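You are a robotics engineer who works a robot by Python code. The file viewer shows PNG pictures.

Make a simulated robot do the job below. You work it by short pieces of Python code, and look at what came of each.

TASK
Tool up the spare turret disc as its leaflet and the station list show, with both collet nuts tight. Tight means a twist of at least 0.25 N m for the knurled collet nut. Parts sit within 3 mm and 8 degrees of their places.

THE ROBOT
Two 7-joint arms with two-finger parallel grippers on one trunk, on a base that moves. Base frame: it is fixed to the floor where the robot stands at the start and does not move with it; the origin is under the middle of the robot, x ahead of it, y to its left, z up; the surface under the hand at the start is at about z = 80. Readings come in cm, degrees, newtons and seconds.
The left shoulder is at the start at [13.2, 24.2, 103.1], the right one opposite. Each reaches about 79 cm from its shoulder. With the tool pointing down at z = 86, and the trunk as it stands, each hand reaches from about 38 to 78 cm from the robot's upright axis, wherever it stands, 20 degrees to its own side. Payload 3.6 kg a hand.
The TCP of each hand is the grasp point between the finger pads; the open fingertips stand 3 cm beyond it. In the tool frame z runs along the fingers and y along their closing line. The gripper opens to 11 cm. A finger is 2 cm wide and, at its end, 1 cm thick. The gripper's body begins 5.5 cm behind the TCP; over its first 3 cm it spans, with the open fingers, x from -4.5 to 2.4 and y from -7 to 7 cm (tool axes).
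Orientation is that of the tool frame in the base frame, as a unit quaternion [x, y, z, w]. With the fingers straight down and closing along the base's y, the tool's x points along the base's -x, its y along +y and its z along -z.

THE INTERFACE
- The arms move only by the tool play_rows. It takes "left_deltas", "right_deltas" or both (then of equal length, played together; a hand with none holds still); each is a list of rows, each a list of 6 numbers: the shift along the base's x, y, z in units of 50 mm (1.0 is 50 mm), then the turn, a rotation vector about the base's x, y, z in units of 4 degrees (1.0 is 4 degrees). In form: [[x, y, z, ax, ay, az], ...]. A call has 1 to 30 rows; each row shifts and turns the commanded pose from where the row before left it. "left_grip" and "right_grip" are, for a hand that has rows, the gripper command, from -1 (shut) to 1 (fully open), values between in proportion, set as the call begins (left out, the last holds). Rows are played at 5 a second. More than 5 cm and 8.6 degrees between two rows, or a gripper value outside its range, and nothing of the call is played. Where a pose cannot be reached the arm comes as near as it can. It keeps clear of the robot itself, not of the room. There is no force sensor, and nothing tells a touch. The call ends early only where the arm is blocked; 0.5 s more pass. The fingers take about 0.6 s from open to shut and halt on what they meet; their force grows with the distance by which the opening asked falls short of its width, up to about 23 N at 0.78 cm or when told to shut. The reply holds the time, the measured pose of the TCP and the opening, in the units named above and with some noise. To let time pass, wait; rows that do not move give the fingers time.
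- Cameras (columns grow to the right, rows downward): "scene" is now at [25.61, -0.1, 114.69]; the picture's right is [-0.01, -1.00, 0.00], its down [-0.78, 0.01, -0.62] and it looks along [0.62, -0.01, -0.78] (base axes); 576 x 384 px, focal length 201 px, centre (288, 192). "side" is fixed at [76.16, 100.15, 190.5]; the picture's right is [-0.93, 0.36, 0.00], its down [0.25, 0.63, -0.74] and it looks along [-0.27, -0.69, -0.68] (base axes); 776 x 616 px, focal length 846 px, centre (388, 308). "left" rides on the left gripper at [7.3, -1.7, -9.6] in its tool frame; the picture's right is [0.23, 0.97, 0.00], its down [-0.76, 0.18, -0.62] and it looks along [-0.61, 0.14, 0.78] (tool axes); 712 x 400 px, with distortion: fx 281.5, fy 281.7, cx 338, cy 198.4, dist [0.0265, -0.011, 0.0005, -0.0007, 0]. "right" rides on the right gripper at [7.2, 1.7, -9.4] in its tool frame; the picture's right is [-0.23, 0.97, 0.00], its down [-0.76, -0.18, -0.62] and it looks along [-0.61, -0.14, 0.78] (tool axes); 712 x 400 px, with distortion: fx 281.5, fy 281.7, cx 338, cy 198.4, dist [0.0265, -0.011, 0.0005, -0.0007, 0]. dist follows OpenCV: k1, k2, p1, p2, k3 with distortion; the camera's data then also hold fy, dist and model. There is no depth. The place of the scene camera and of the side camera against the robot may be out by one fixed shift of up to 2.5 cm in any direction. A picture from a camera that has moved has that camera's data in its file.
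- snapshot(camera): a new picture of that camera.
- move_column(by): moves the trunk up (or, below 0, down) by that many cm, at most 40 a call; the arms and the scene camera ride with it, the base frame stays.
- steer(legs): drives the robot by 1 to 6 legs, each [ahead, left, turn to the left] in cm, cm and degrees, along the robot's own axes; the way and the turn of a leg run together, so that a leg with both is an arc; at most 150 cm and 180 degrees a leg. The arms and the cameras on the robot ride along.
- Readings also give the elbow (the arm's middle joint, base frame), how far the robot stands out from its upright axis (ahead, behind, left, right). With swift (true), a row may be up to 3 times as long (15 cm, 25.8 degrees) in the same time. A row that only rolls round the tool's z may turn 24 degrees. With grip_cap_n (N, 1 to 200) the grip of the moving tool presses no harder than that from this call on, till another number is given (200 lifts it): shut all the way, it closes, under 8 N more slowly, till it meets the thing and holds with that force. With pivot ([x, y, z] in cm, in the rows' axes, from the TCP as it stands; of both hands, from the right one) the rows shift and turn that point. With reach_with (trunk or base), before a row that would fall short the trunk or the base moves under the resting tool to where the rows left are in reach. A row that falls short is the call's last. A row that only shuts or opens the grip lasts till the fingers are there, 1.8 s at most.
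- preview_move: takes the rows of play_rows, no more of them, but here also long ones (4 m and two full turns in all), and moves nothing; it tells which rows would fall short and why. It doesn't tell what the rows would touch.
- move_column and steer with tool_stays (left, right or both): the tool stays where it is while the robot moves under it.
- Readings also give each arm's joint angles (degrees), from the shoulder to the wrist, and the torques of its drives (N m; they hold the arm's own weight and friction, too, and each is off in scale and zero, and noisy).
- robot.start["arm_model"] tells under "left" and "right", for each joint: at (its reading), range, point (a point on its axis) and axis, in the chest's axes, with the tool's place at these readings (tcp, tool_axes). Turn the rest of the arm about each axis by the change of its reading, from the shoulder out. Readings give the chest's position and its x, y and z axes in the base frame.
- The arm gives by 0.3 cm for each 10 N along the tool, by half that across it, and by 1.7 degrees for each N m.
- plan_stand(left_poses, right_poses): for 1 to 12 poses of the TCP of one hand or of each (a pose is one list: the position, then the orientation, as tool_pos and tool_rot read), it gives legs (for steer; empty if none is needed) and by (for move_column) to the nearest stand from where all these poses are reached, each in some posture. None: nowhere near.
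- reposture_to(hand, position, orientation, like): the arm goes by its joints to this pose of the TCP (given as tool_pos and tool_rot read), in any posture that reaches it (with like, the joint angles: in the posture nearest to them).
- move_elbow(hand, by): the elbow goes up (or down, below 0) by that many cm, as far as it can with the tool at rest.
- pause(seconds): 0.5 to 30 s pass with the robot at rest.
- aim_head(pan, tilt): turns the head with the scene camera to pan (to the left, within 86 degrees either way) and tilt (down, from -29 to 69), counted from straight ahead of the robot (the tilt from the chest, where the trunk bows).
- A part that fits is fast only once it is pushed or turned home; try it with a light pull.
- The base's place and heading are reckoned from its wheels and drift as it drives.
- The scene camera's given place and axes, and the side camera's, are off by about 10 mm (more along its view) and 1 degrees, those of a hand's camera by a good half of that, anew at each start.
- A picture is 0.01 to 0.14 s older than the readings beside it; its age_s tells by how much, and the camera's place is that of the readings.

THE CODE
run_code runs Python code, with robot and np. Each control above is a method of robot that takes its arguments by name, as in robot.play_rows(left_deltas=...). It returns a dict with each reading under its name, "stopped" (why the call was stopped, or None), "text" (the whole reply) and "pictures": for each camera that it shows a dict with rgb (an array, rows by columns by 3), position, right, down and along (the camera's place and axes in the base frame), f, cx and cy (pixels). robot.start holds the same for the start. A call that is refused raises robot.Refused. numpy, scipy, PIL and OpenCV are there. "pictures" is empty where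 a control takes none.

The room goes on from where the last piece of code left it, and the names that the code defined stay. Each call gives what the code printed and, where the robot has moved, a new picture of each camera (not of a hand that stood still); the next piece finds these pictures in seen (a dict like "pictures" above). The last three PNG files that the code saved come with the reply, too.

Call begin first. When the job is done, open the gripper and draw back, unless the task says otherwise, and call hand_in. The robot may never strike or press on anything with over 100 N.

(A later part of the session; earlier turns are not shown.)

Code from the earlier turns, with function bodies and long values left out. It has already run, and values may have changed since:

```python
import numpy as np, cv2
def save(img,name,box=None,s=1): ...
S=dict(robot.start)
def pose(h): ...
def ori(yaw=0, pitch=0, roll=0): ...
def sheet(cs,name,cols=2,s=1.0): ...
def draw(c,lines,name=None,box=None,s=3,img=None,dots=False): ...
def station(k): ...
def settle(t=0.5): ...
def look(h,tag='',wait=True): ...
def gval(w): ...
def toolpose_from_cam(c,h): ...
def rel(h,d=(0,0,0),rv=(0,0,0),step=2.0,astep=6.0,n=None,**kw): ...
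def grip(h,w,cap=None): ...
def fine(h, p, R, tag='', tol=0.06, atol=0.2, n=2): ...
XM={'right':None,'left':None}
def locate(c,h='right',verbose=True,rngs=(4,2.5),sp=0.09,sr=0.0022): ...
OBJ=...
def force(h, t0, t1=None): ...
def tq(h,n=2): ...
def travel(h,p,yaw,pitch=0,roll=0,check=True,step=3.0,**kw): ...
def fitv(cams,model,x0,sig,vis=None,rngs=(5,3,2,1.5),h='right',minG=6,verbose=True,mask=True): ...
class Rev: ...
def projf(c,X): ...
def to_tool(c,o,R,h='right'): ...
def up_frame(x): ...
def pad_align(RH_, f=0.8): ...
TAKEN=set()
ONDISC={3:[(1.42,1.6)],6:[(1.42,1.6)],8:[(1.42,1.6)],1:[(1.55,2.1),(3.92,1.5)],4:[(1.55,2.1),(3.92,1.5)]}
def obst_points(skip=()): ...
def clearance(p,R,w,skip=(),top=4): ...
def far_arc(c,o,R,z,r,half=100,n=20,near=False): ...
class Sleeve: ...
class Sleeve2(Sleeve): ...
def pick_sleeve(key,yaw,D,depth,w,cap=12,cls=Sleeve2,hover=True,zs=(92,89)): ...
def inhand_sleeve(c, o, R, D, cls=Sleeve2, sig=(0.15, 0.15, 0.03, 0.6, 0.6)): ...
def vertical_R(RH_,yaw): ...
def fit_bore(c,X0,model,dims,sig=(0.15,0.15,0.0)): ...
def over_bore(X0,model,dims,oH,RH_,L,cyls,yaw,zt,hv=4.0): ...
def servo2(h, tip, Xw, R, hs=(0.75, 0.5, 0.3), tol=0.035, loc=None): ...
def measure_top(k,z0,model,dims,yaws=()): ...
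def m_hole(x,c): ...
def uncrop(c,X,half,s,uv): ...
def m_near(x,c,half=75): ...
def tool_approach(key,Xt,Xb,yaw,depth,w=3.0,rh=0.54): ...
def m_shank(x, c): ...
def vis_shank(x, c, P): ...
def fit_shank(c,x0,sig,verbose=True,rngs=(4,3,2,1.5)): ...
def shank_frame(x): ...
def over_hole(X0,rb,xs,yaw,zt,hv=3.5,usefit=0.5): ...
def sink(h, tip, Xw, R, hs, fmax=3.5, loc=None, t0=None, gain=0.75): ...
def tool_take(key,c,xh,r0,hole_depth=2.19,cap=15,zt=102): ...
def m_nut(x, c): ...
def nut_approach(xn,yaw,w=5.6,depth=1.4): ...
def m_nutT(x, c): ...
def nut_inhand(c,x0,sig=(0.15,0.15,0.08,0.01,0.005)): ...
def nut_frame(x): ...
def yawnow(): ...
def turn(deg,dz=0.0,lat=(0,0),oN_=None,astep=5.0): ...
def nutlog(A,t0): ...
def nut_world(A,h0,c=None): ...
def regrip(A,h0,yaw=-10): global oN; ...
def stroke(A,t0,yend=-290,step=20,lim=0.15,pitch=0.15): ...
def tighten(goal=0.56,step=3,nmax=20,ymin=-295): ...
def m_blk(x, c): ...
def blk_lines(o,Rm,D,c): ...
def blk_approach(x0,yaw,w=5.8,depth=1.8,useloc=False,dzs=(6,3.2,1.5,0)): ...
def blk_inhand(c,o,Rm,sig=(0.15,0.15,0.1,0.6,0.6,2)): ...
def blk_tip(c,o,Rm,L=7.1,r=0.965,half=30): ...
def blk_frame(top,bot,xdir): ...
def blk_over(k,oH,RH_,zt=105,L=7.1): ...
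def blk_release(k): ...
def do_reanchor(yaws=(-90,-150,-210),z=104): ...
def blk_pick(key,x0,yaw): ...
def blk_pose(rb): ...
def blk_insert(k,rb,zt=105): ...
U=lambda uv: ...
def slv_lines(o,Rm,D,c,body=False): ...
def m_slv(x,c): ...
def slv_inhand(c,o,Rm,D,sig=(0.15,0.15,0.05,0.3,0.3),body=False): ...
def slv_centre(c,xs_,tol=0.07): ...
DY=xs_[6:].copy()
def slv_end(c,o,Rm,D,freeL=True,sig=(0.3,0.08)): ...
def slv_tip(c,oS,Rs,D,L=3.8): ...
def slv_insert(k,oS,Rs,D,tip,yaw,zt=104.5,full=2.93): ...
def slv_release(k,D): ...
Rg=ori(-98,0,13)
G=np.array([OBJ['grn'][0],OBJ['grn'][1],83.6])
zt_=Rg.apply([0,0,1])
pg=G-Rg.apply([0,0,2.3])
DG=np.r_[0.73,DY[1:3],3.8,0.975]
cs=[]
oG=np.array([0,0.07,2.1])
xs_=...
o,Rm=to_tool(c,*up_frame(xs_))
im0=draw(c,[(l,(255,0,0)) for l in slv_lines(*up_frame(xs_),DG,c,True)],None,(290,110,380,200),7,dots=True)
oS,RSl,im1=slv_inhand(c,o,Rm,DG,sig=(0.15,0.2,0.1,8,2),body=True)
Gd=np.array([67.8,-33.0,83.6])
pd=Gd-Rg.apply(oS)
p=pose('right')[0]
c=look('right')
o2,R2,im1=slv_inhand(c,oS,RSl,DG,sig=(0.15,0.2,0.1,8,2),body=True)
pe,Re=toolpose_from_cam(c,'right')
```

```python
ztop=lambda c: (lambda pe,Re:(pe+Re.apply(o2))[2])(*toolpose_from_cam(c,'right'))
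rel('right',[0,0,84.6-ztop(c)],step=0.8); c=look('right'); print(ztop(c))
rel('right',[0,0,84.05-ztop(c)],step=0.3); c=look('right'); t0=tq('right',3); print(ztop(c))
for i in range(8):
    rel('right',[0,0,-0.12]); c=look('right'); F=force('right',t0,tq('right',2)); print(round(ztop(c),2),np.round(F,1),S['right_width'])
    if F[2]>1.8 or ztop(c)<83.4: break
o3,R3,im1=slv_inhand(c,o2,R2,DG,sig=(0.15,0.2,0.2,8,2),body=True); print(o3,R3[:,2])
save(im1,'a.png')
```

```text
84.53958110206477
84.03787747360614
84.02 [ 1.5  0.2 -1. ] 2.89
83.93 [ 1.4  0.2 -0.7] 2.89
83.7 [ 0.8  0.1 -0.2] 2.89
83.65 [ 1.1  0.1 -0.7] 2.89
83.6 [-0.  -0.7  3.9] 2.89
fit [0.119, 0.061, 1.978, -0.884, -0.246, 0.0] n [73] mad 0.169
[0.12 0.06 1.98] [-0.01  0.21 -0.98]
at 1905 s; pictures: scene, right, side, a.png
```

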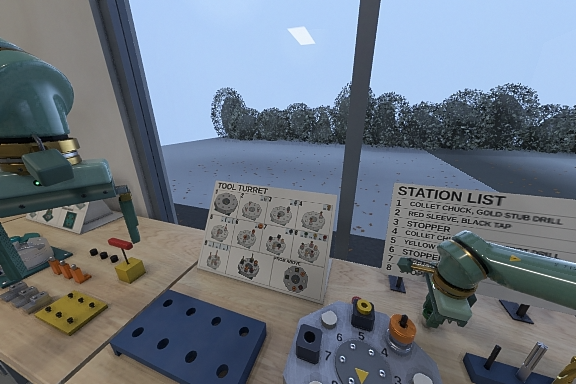

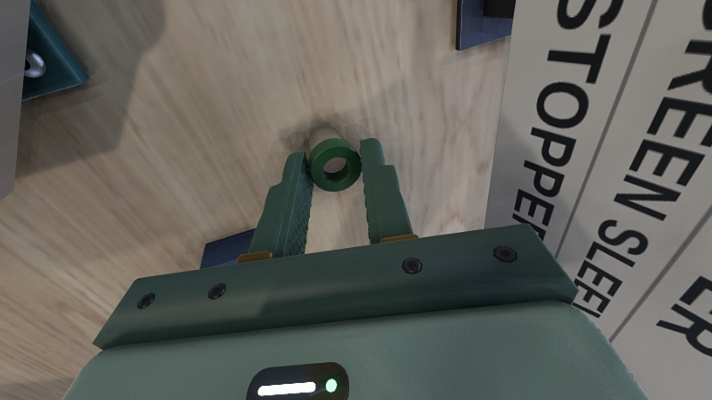

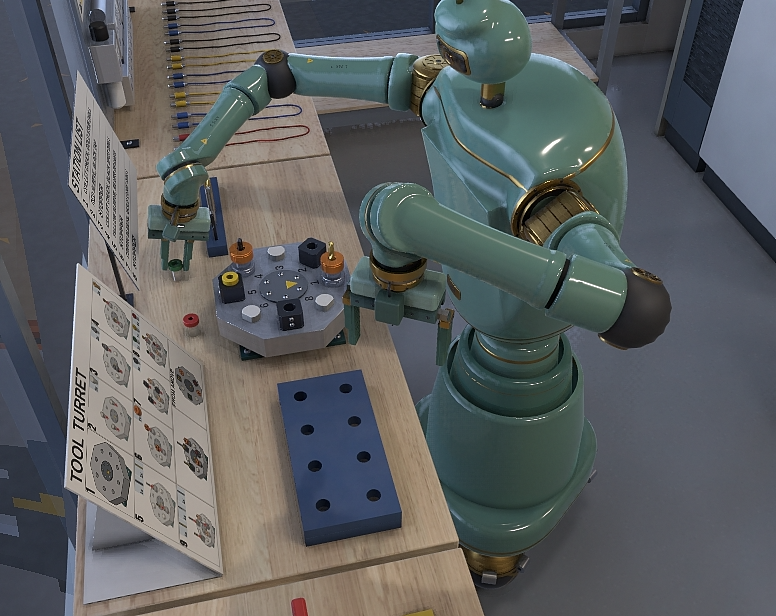

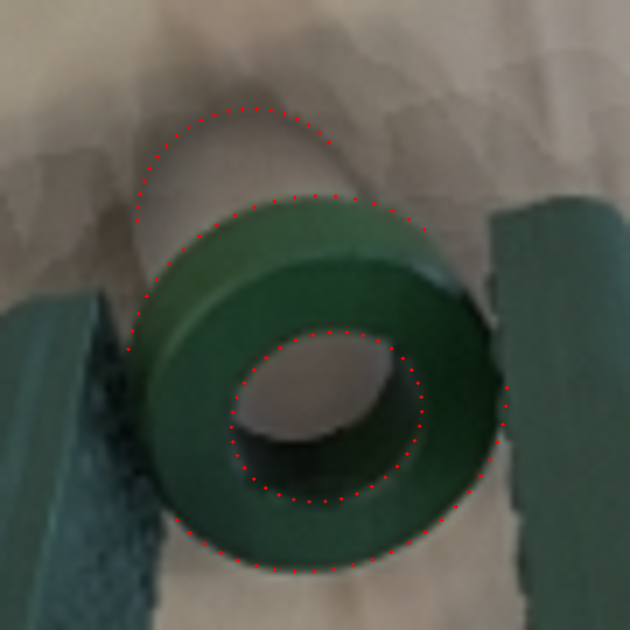

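```python
def slv_pick(key,X,yaw,D,hs=(6,3,1.3,0)):
    R=ori(yaw); x=np.r_[X,0,0,0,D]; zt=X[2]-0.68+3; print(clearance([X[0],X[1],zt],R,3.9,(key,),3)); c=look('right')
    x=fitv([c],m_slv,x,[0.4,0.4],rngs=(6,4,2,1.5),verbose=False)
    for dz in hs:
        pe,Re=toolpose_from_cam(c,'right'); rv=np.degrees((R*Re.inv()).as_rotvec())
        rel('right',np.r_[x[:2],zt+dz]-pe,rv if (dz>1 and np.linalg.norm(rv)>0.25) else (0,0,0),step=0.7); c=look('right')
        x=fitv([c],m_slv,x,[0.3,0.3,0.0 if dz>0 else 0.06,0,0,0,0.03 if dz<2 else 0],rngs=(3,2,1.5),verbose=False)
    c,x,o,Rm=slv_centre(c,x); D=x[6:].copy(); print(x)
    im0=draw(c,[(l,(255,0,0)) for l in slv_lines(*up_frame(x),D,c,True)],None,(290,110,380,200),7,dots=True)
    if abs(o[1])>0.16: save(im0,'a.png'); print('off centre'); return
    print('w',grip('right',0,cap=12)); TAKEN.add(key)
    rel('right',[0,0,1.0],step=0.5); rel('right',[0,0,6],step=1.0); c=look('right')
    oS,Rs,im=slv_inhand(c,o,pad_align(Rm),D); sheet([im0,im],'a.png')
    return oS,Rs,D,slv_tip(c,oS,Rs,D)
rel('right',[0,0,0.06]); grip('right',4.0); settle()
c=look('right'); xs_=fitv([c],m_slv,np.r_[Gd,0,0,0,DG],[0.4,0.4],rngs=(5,3,1.5))
rel('right',Rg.apply([0,0,-5.0]),step=0.7)
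travel('right',[xs_[0],xs_[1],93],-98,0,0,step=1.0,grip=gval(3.9))
rs=slv_pick('grn',np.r_[xs_[:2],83.62],-98,DG,hs=(3,1.3,0))
```

```text
fit [67.575, -33.067, 83.6, 0.0, 0.0, 0.0, 0.73, 1.406, 0.87, 3.8, 0.975] n [79] mad 0.104
right t 1910.6 pos [ 67.55 -33.18  92.96] ypr [-98.2  -0.1   0.2] w 3.9 J [112.6, 29.6, -107.2, 63.1, -107.4, 99.5, -80.7] stop None
[(1.84, 'list', 'body'), (4.63, 'tap_t', 'body'), (5.03, 'toolrack', 'tip-')]
pre [-0.12  0.01  2.34] [ 0.  0. -1.]
[ 67.56 -33.04  83.53   0.     0.     0.     0.72   1.41   0.87   3.8    0.97]
w 2.74
fit [-0.119, -0.047, 2.391, 0.236, 0.323, 0.0] n [64] mad 0.087
fit [3.8, 0.021, 0.07] n [18] mad 0.042
top [-0.12 -0.05  2.39] end [-0.08 -0.04  6.19]
at 1921 s; pictures: scene, right, side, a.png
```

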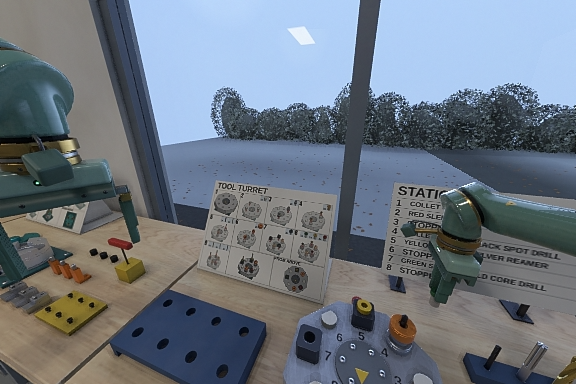

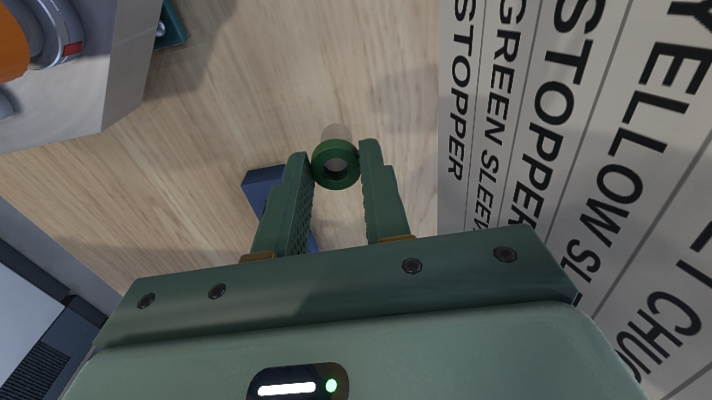

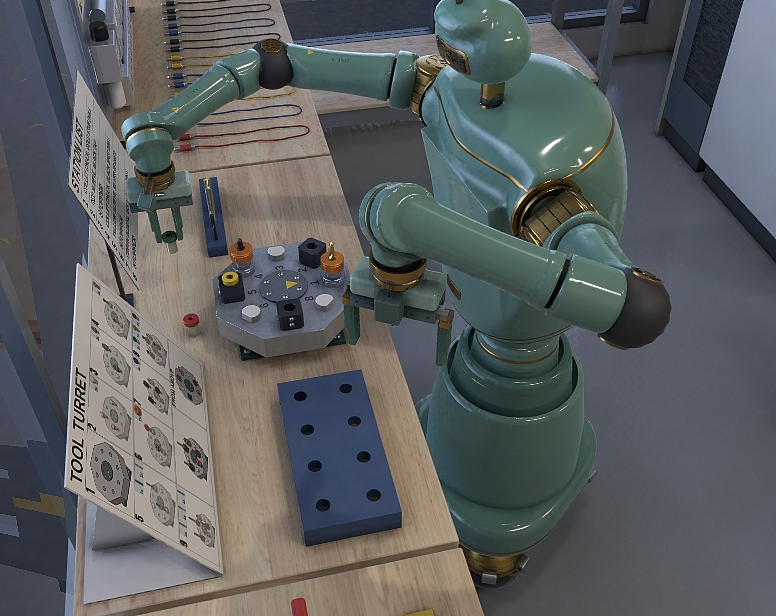

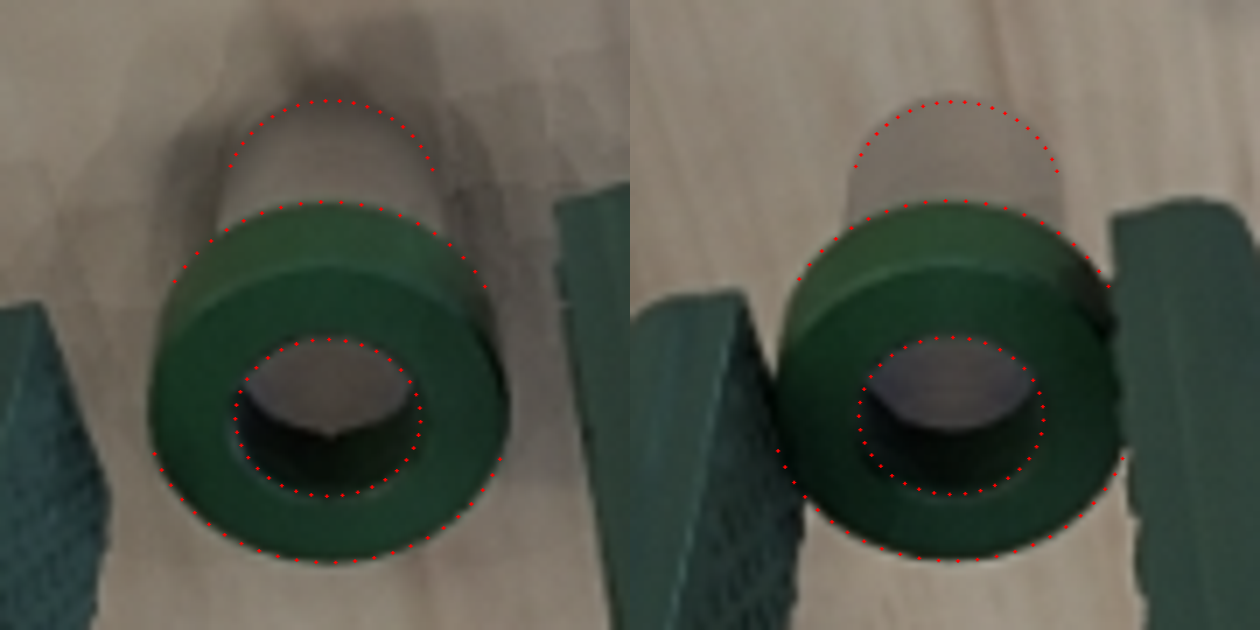

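```python
oS,RSl,DG,tip=rs
travel('right',[64,-31,106.5],-98,step=2.0)
print(clearance(station(7)+[0,0,6.6],ori(-200),4.2,('st7',),3))
travel('right',[55,-12,106.5],-160)
R,Xb,d=slv_insert(7,oS,RSl,DG,tip,-200,zt=106.5,full=2.98)
```

```text
right t 1922.8 pos [ 63.72 -30.88 106.45] ypr [-98.    0.1  -0.1] w 2.74 J [129.0, 29.9, -108.4, 69.6, -105.4, 114.9, -83.1] stop None
[(3.37, 'hub', 'tip+'), (3.6, 'disc', 'tip+'), (3.88, 'st8_0', 'tip+')]
right t 1925.0 pos [ 54.9  -12.01 106.72] ypr [-160.3   -0.2    0.2] w 2.74 J [125.0, 14.3, -93.8, 82.6, -107.8, 115.9, 10.4] stop None
right t 1927.2 pos [ 51.9   -5.48 106.75] ypr [159.9   0.1   0. ] w 2.74 J [122.7, 4.7, -88.8, 79.7, -110.8, 118.4, 56.8] stop None
  need [0.113, 0.101, -4.571] rot [-0.25  0.01  0.11] tq [16.67, 3.56, 9.4, -1.75, -0.06, -0.03, -0.02]
  need [-0.13, -0.091, -2.405] rot [0.09 0.02 0.11] tq [16.6, 2.48, 9.82, -1.33, -0.05, -0.01, 0.01]
fit [51.891, -5.343, 90.825, 441.947, 0.0, 0.0, 2.075, 1.025, 3.3, 0.42] n [70] mad 0.119
bore offset [-0.    0.01  0.  ]
  need [-0.015, 0.154, -1.223] rot [ 0.3  -0.04  0.1 ] tq [17.1, 1.95, 10.09, -0.99, -0.07, -0.02, 0.02]
  h 0.93 lat [-0.002, -0.007] F [ 0.2 -1.   0.2] rot [ 0.34 -0.03  0.09]
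  h 0.66 lat [-0.03, -0.032] F [-0.   0.5 -0.5] rot [0.34 0.01 0.09]
  h 0.46 lat [0.014, 0.059] F [ 0.5 -0.9  0. ] rot [0.34 0.06 0.08]
  h 0.29 lat [0.012, -0.071] F [ 1.   0.4 -0.6] rot [ 0.37 -0.02  0.08]
  h -0.01 lat [-0.093, 0.011] F [ 0.2 -1.1  0.1] rot [0.33 0.02 0.1 ]
  h -0.18 lat [-0.071, 0.007] F [-0.4 -0.9  0.8] rot [ 0.34 -0.15  0.11]
  h -0.48 lat [-0.026, -0.007] F [-0.3 -0.9 -0.2] rot [ 0.4  -0.14  0.1 ]
  h -0.72 lat [0.002, 0.027] F [ 0.9 -1.2 -0.2] rot [ 0.31 -0.01  0.12]
  cmd 1.23 depth 1.05 lat [0.013, 0.018] F [ 1.7  0.3 -0.3] rot [ 0.34 -0.05  0.09]
  cmd 1.73 depth 1.64 lat [0.005, 0.001] F [ 1.6 -0.3 -0.6] rot [0.32 0.02 0.1 ]
  cmd 2.23 depth 2.19 lat [0.033, -0.013] F [ 0.8 -1.3 -0. ] rot [0.31 0.03 0.1 ]
  cmd 2.73 depth 2.71 lat [-0.024, 0.015] F [ 1.1 -1.7 -0.7] rot [ 0.3  -0.03  0.1 ]
  cmd 2.88 depth 2.86 lat [0.032, 0.002] F [ 1.7 -0.8 -0.4] rot [0.3  0.06 0.1 ]
  cmd 3.03 depth 2.96 lat [-0.015, -0.015] F [ 0.7 -0.8  2.1] rot [0.24 0.08 0.11]
  cmd 3.18 depth 2.97 lat [-0.01, -0.021] F [ 1.6 -1.8  5.2] rot [0.15 0.16 0.16]
  cmd 3.33 depth 2.99 lat [-0.007, -0.033] F [ 0.7 -4.3  7.1] rot [0.32 0.06 0.17]
at 1961 s; pictures: scene, right, side, a.png
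```

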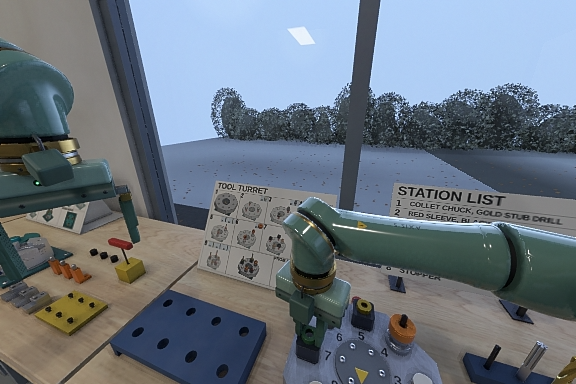

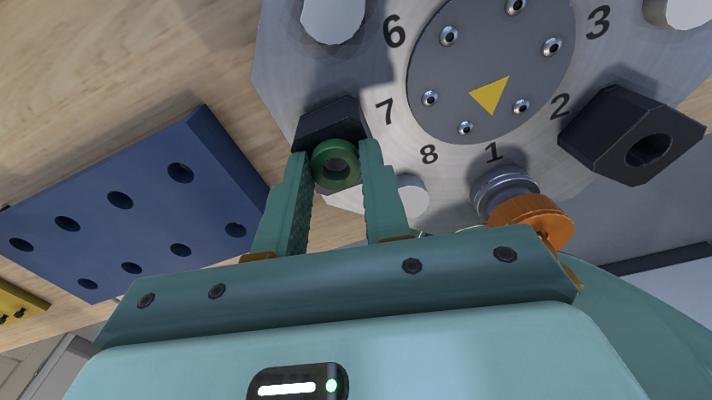

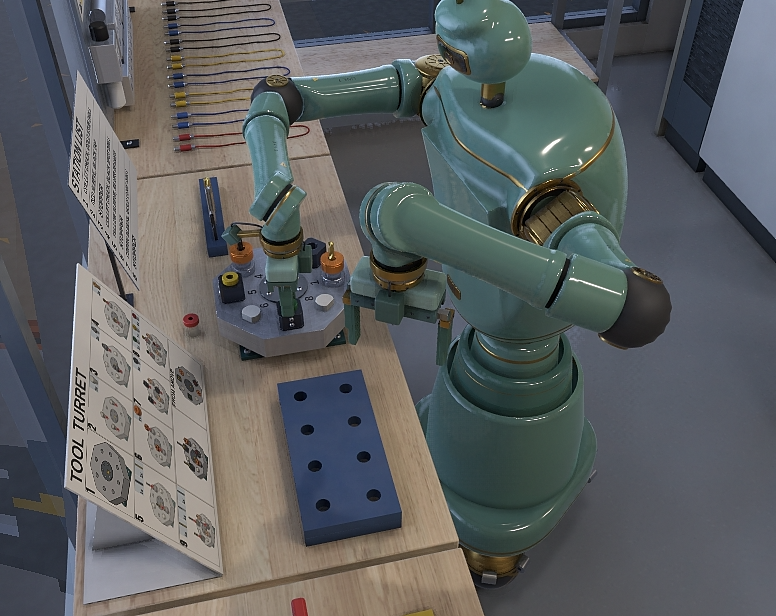

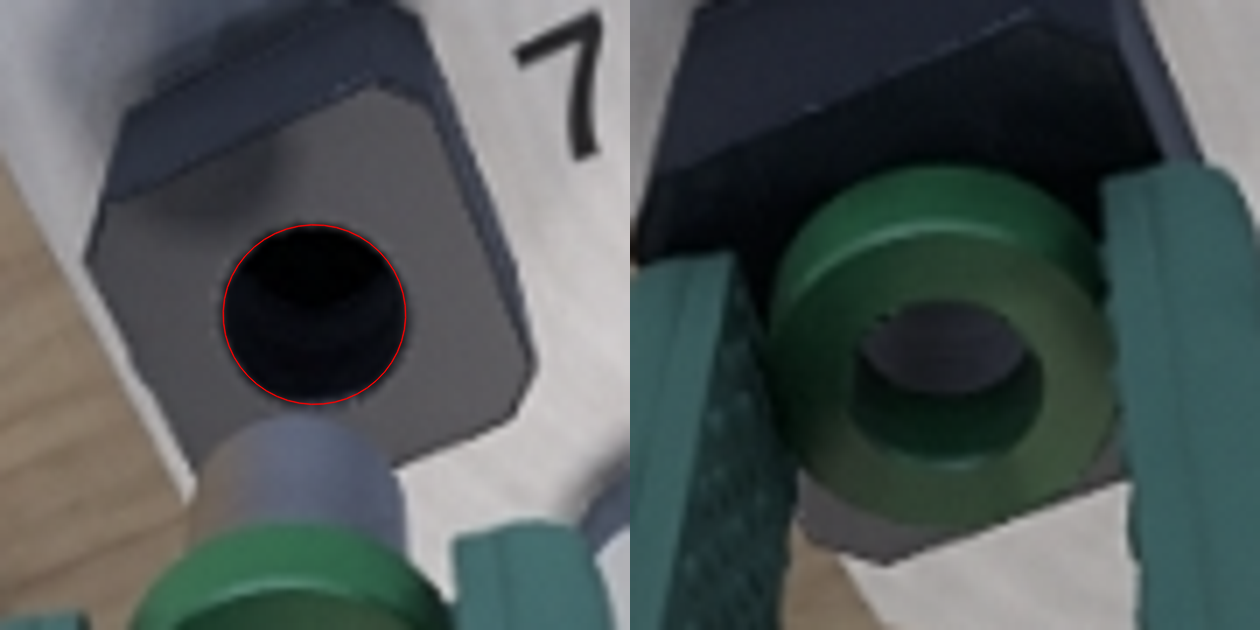

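```python
rel('right',[0,0,0.1]); im0=slv_release(7,DG)
rel('right',[0,0,104-pose('right')[0][2]])
X=np.r_[OBJ['red'][:2],83.6]
for yaw in (-5,-15,-25,-35,-45): print(yaw,clearance(X+[0,0,2.32],ori(yaw),3.9,('red',),3))
CL=[]
for p,yaw in [([62,-8,104],-98),([64,-16,102],-60),([66,-16.3,100],-25)]:
    if travel('right',p,yaw,grip=gval(3.9)): CL.append(look('right'))
LF=obst_points()['leaflet']; edge=LF[LF[:,1]<-10.5]; low=LF[LF[:,2]<81.5]
sheet([draw(c,[(edge,(255,0,0)),(low[:12],(255,0,0))],None,None,1.3) for c in CL]+[im0],'a.png')
```

```text
fit [51.911, -5.325, 91.742, 0.0, 0.0, 0.0, 0.716, 1.406, 0.87, 3.8, 0.975] n [75] mad 0.188
top [0.02 0.03 4.32]
-5 [(0.98, 'leaflet', 'body'), (1.19, 'st5_1', 'cam'), (2.04, 'st5_0', 'cam')]
-15 [(1.19, 'st5_1', 'cam'), (1.21, 'leaflet', 'body'), (2.04, 'st5_0', 'cam')]
-25 [(1.23, 'st5_1', 'cam'), (1.82, 'leaflet', 'fing+'), (2.04, 'st5_0', 'cam')]
-35 [(1.75, 'leaflet', 'fing+'), (1.86, 'st5_0', 'body'), (1.98, 'st5_1', 'cam')]
-45 [(1.09, 'st5_0', 'body'), (1.81, 'disc', 'fing-'), (1.9, 'leaflet', 'fing+')]
right t 1969.0 pos [ 62.13  -8.05 104.12] ypr [-97.9   0.2  -0.3] w 3.94 J [123.4, -1.6, -104.0, 52.6, -101.4, 111.9, -66.3] stop None
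right t 1971.2 pos [ 64.02 -16.09 101.83] ypr [-60.  -0.   0.] w 3.94 J [122.8, 10.6, -107.1, 61.8, -100.6, 106.7, -105.7] stop None
right t 1973.3 pos [ 66.02 -16.28 100.06] ypr [-24.7  -0.    0. ] w 3.94 J [120.5, 7.6, -109.5, 54.7, -99.1, 104.9, -144.6] stop None
at 1974 s; pictures: scene, right, side, a.png
```

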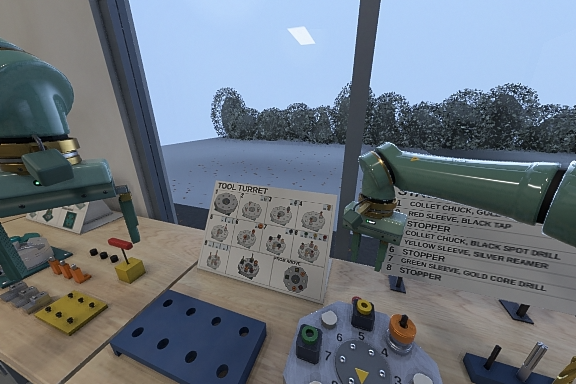

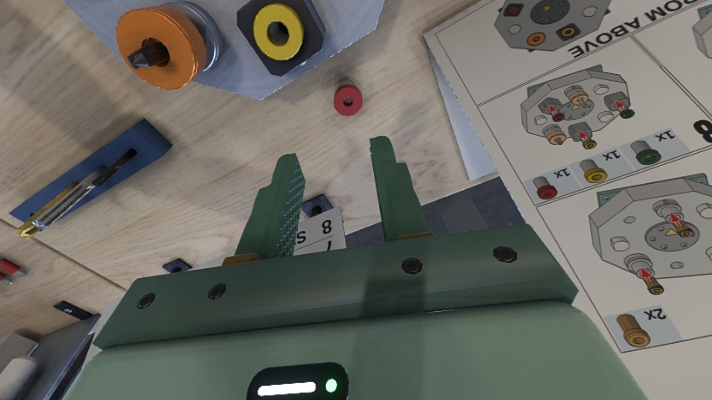

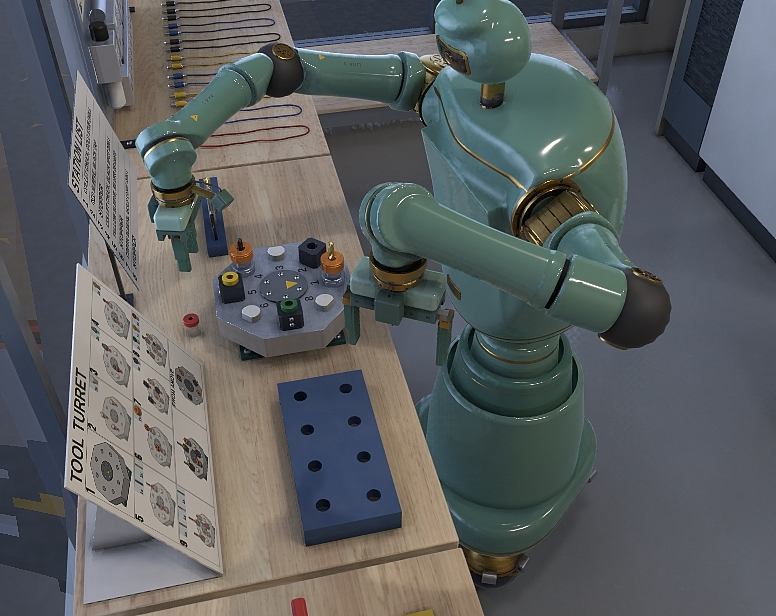

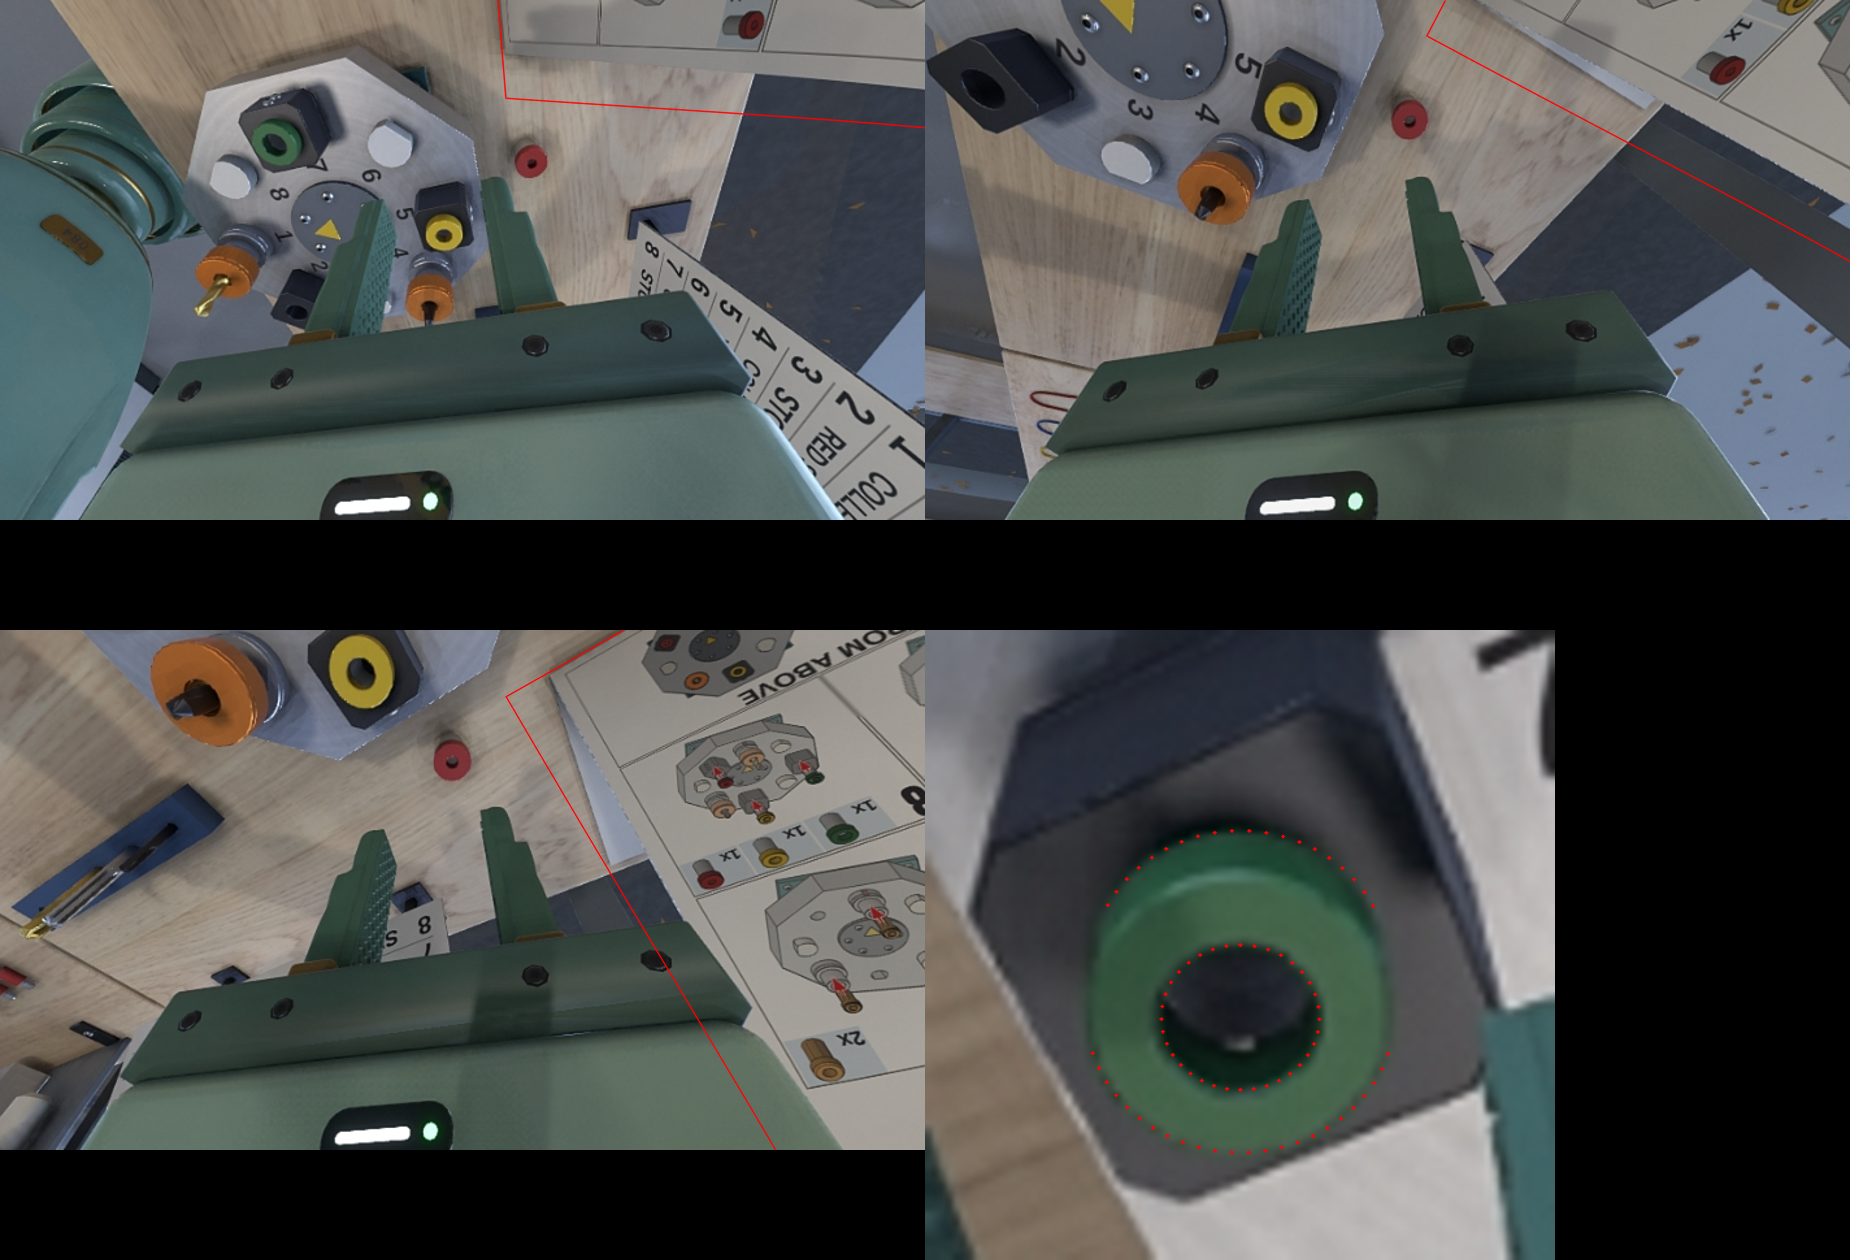

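```python
DR=np.r_[0.45,DY[1:3],3.8,0.975]
xr=fitv(CL,m_slv,np.r_[X,0,0,0,DR],[0.4,0.4,0,0,0,0,0.1],rngs=(5,3,2,1.5)); DR[0]=xr[6]
travel('right',[xr[0],xr[1],97],-33)
rs=slv_pick('red',np.r_[xr[:2],83.6],-33,DR)
for yaw in (-53,-100,-143,-190,-233): print(yaw,clearance(station(2)+[0,0,6.6],ori(yaw),4.2,('st2',),3))
```

```text
fit [67.806, -16.404, 83.6, 0.0, 0.0, 0.0, 0.435, 1.406, 0.87, 3.8, 0.975] n [80, 80, 80] mad 0.234
right t 1974.6 pos [ 67.82 -16.35  96.99] ypr [-33.1  -0.2  -0.1] w 3.94 J [116.1, 4.6, -110.2, 46.9, -99.5, 103.5, -139.7] stop None
[(1.7, 'st5_1', 'cam'), (1.89, 'leaflet', 'fing+'), (2.04, 'st5_0', 'cam')]
pre [-0.08  0.03  2.33] [ 0.  0. -1.]
[ 67.95 -16.45  83.6    0.     0.     0.     0.44   1.41   0.87   3.8    0.97]
w 2.73
fit [-0.092, -0.039, 2.302, 0.854, 0.101, 0.0] n [68] mad 0.117
fit [3.8, 0.06, 0.052] n [20] mad 0.086
top [-0.09 -0.04  2.3 ] end [-0.05 -0.04  6.1 ]
-53 [(3.32, 'st1_2', 'tip+'), (3.44, 'hub', 'tip+'), (3.6, 'disc', 'tip+')]
-100 [(3.06, 'st3_0', 'tip+'), (3.23, 'st1_2', 'tip-'), (3.6, 'disc', 'tip+')]
-143 [(1.09, 'st1_2', 'fing-'), (2.26, 'st1_1', 'tip-'), (2.58, 'st1_3', 'fing-')]
-190 [(1.1, 'st1_2', 'fing-'), (2.3, 'st1_1', 'tip-'), (2.62, 'st1_3', 'fing-')]
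-233 [(3.32, 'st1_2', 'tip-'), (3.44, 'hub', 'tip-'), (3.52, 'st1_3', 'body')]
at 1987 s; pictures: scene, right, side, a.png
```

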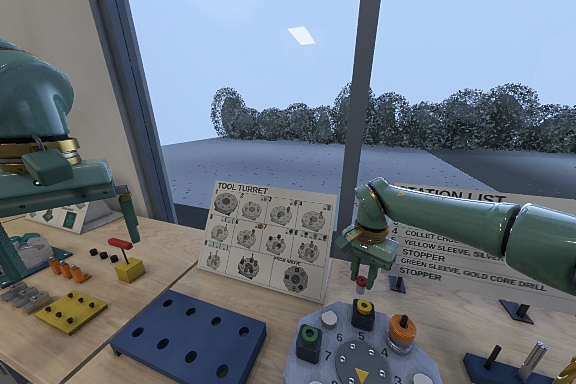

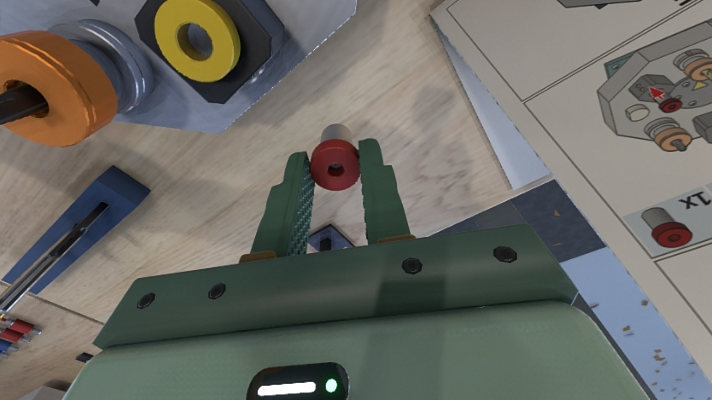

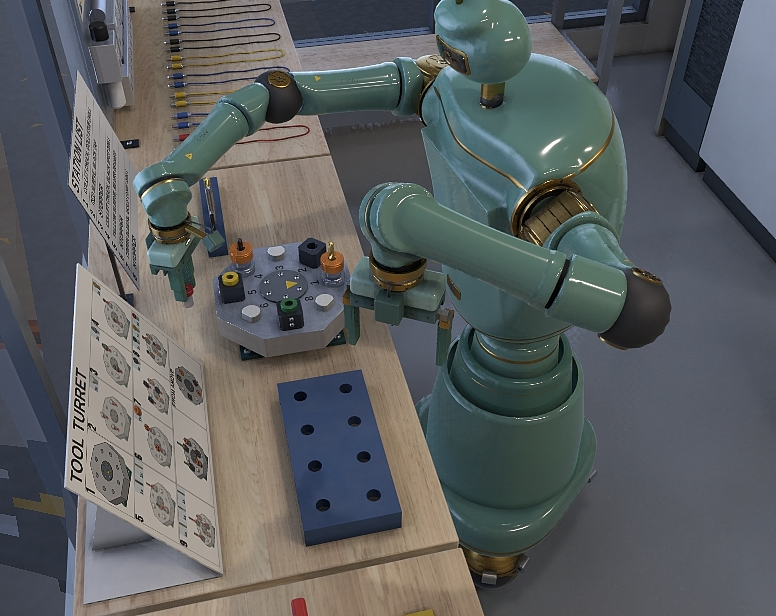

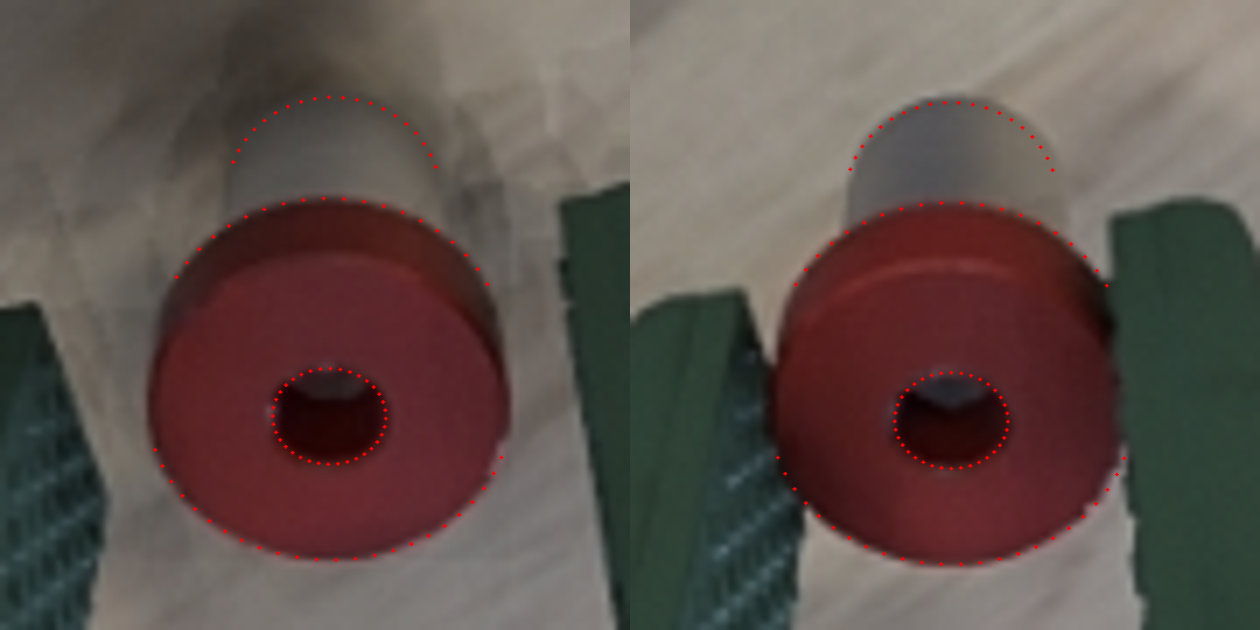

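```python
oS,RSl,DR,tip=rs
u=np.array([RSl[0,2],0,-1.]); u/=np.linalg.norm(u); xa=np.array([1.,0,0])-u*u[0]; RSl=np.c_[xa,np.cross(u,xa),u]
rel('right',[-1,0,106.5-pose('right')[0][2]],step=1.5)
print(clearance(station(2)+[0,0,6.6],ori(-80),4.2,('st2',),3))
R,Xb,d=slv_insert(2,oS,RSl,DR,tip,-80,zt=106.5,full=2.98)
```

```text
[(3.36, 'st3_0', 'tip+'), (3.37, 'hub', 'tip+'), (3.6, 'disc', 'tip+')]
right t 1992.0 pos [ 43.38 -19.81 106.31] ypr [-80.    0.6   0.2] w 2.73 J [132.8, 34.0, -93.8, 118.0, -98.0, 110.1, -52.0] stop None
  need [-0.097, -0.037, -4.269] rot [0.34 0.06 0.  ] tq [13.02, -0.8, 8.83, -2.84, 0.0, -0.01, -0.04]
  need [0.098, -0.049, -2.702] rot [-0.14  0.05 -0.01] tq [13.45, -0.34, 9.42, -2.15, -0.06, -0.03, 0.04]
fit [43.311, -19.895, 90.825, 216.284, 0.0, 0.0, 2.075, 1.025, 3.3, 0.42] n [86] mad 0.092
bore offset [-0.01  0.01  0.  ]
  need [0.218, -0.006, -1.136] rot [-0.09  0.03  0.01] tq [13.73, -0.07, 9.28, -1.64, -0.04, -0.01, 0.01]
  h 1.01 lat [0.042, -0.023] F [-0.  -1.   0.3] rot [-0.12  0.02  0.01]
  h 0.7 lat [0.001, 0.069] F [ 0.  -1.7  0.6] rot [-0.14 -0.    0.02]
  h 0.5 lat [-0.002, -0.041] F [ 0.4 -1.  -0.3] rot [-0.08 -0.08  0.02]
  h 0.17 lat [-0.012, -0.04] F [-0.1 -2.   0.6] rot [-0.13 -0.05  0.01]
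  h 0.1 lat [0.014, 0.068] F [-0.1 -1.3  0.4] rot [-0.11 -0.04  0.02]
  h -0.22 lat [0.033, -0.055] F [ 0.4 -1.8  2.6] rot [-0.06  0.09  0.02]
  h -0.26 lat [0.008, -0.009] F [ 0.7 -1.6  2. ] rot [-0.01  0.01  0.04]
TOUCH
at 2010 s; pictures: scene, right, side, a.png
```

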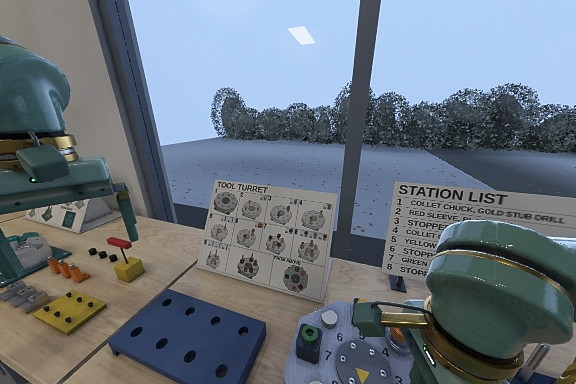

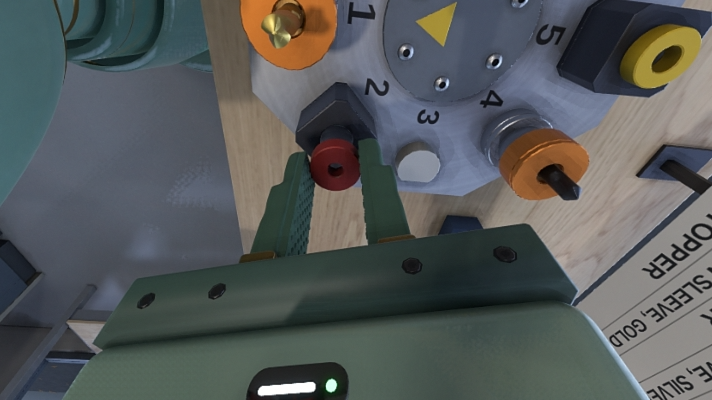

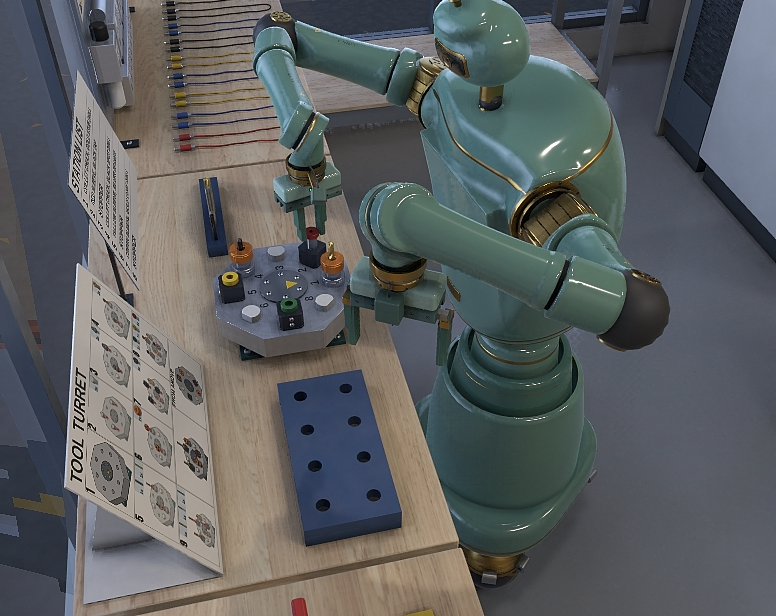

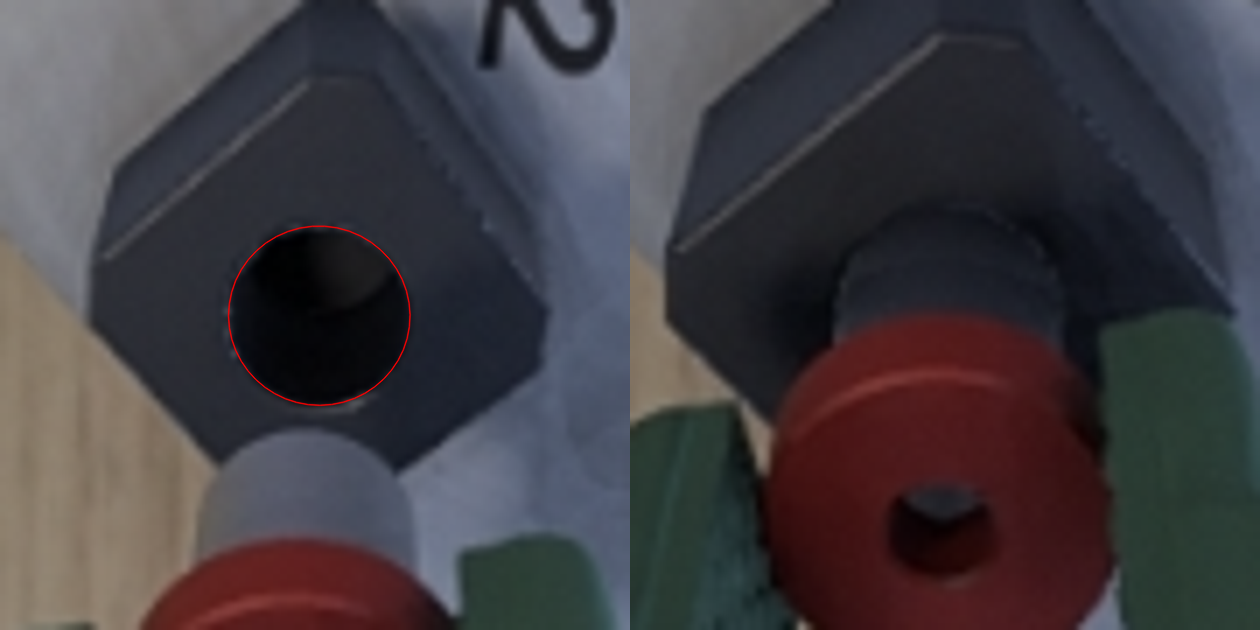

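```python
c=look('right'); o1,R1,im0=slv_inhand(c,oS,RSl,DR,sig=(0.15,0.15,0.1,1,1)); print(o1,R1[:,2],S['right_joint torques'])
rel('right',[0,0,3.0],step=0.6); c=look('right')
o2,R2,im1=slv_inhand(c,oS,RSl,DR,sig=(0.15,0.15,0.05,0.3,0.3)); tip2=slv_tip(c,o2,R2,DR); print('before',oS,tip)
sheet([im0,im1],'a.png')
```

```text
fit [-0.051, -0.053, 2.279, 0.2, 2.338, 0.0] n [68] mad 0.115
[-0.05 -0.05  2.28] [ 0.04  0.   -1.  ] [13.9, -0.09, 9.36, -1.22, 0.05, -0.01, 0.0]
fit [-0.074, -0.059, 2.292, 0.038, 1.022, 0.0] n [68] mad 0.097
fit [3.8, 0.026, 0.075] n [20] mad 0.045
top [-0.07 -0.06  2.29] end [-0.08 -0.04  6.09]
before [-0.09 -0.04  2.3 ] [-0.05 -0.04  6.1 ]
at 2012 s; pictures: scene, right, side, a.png
```

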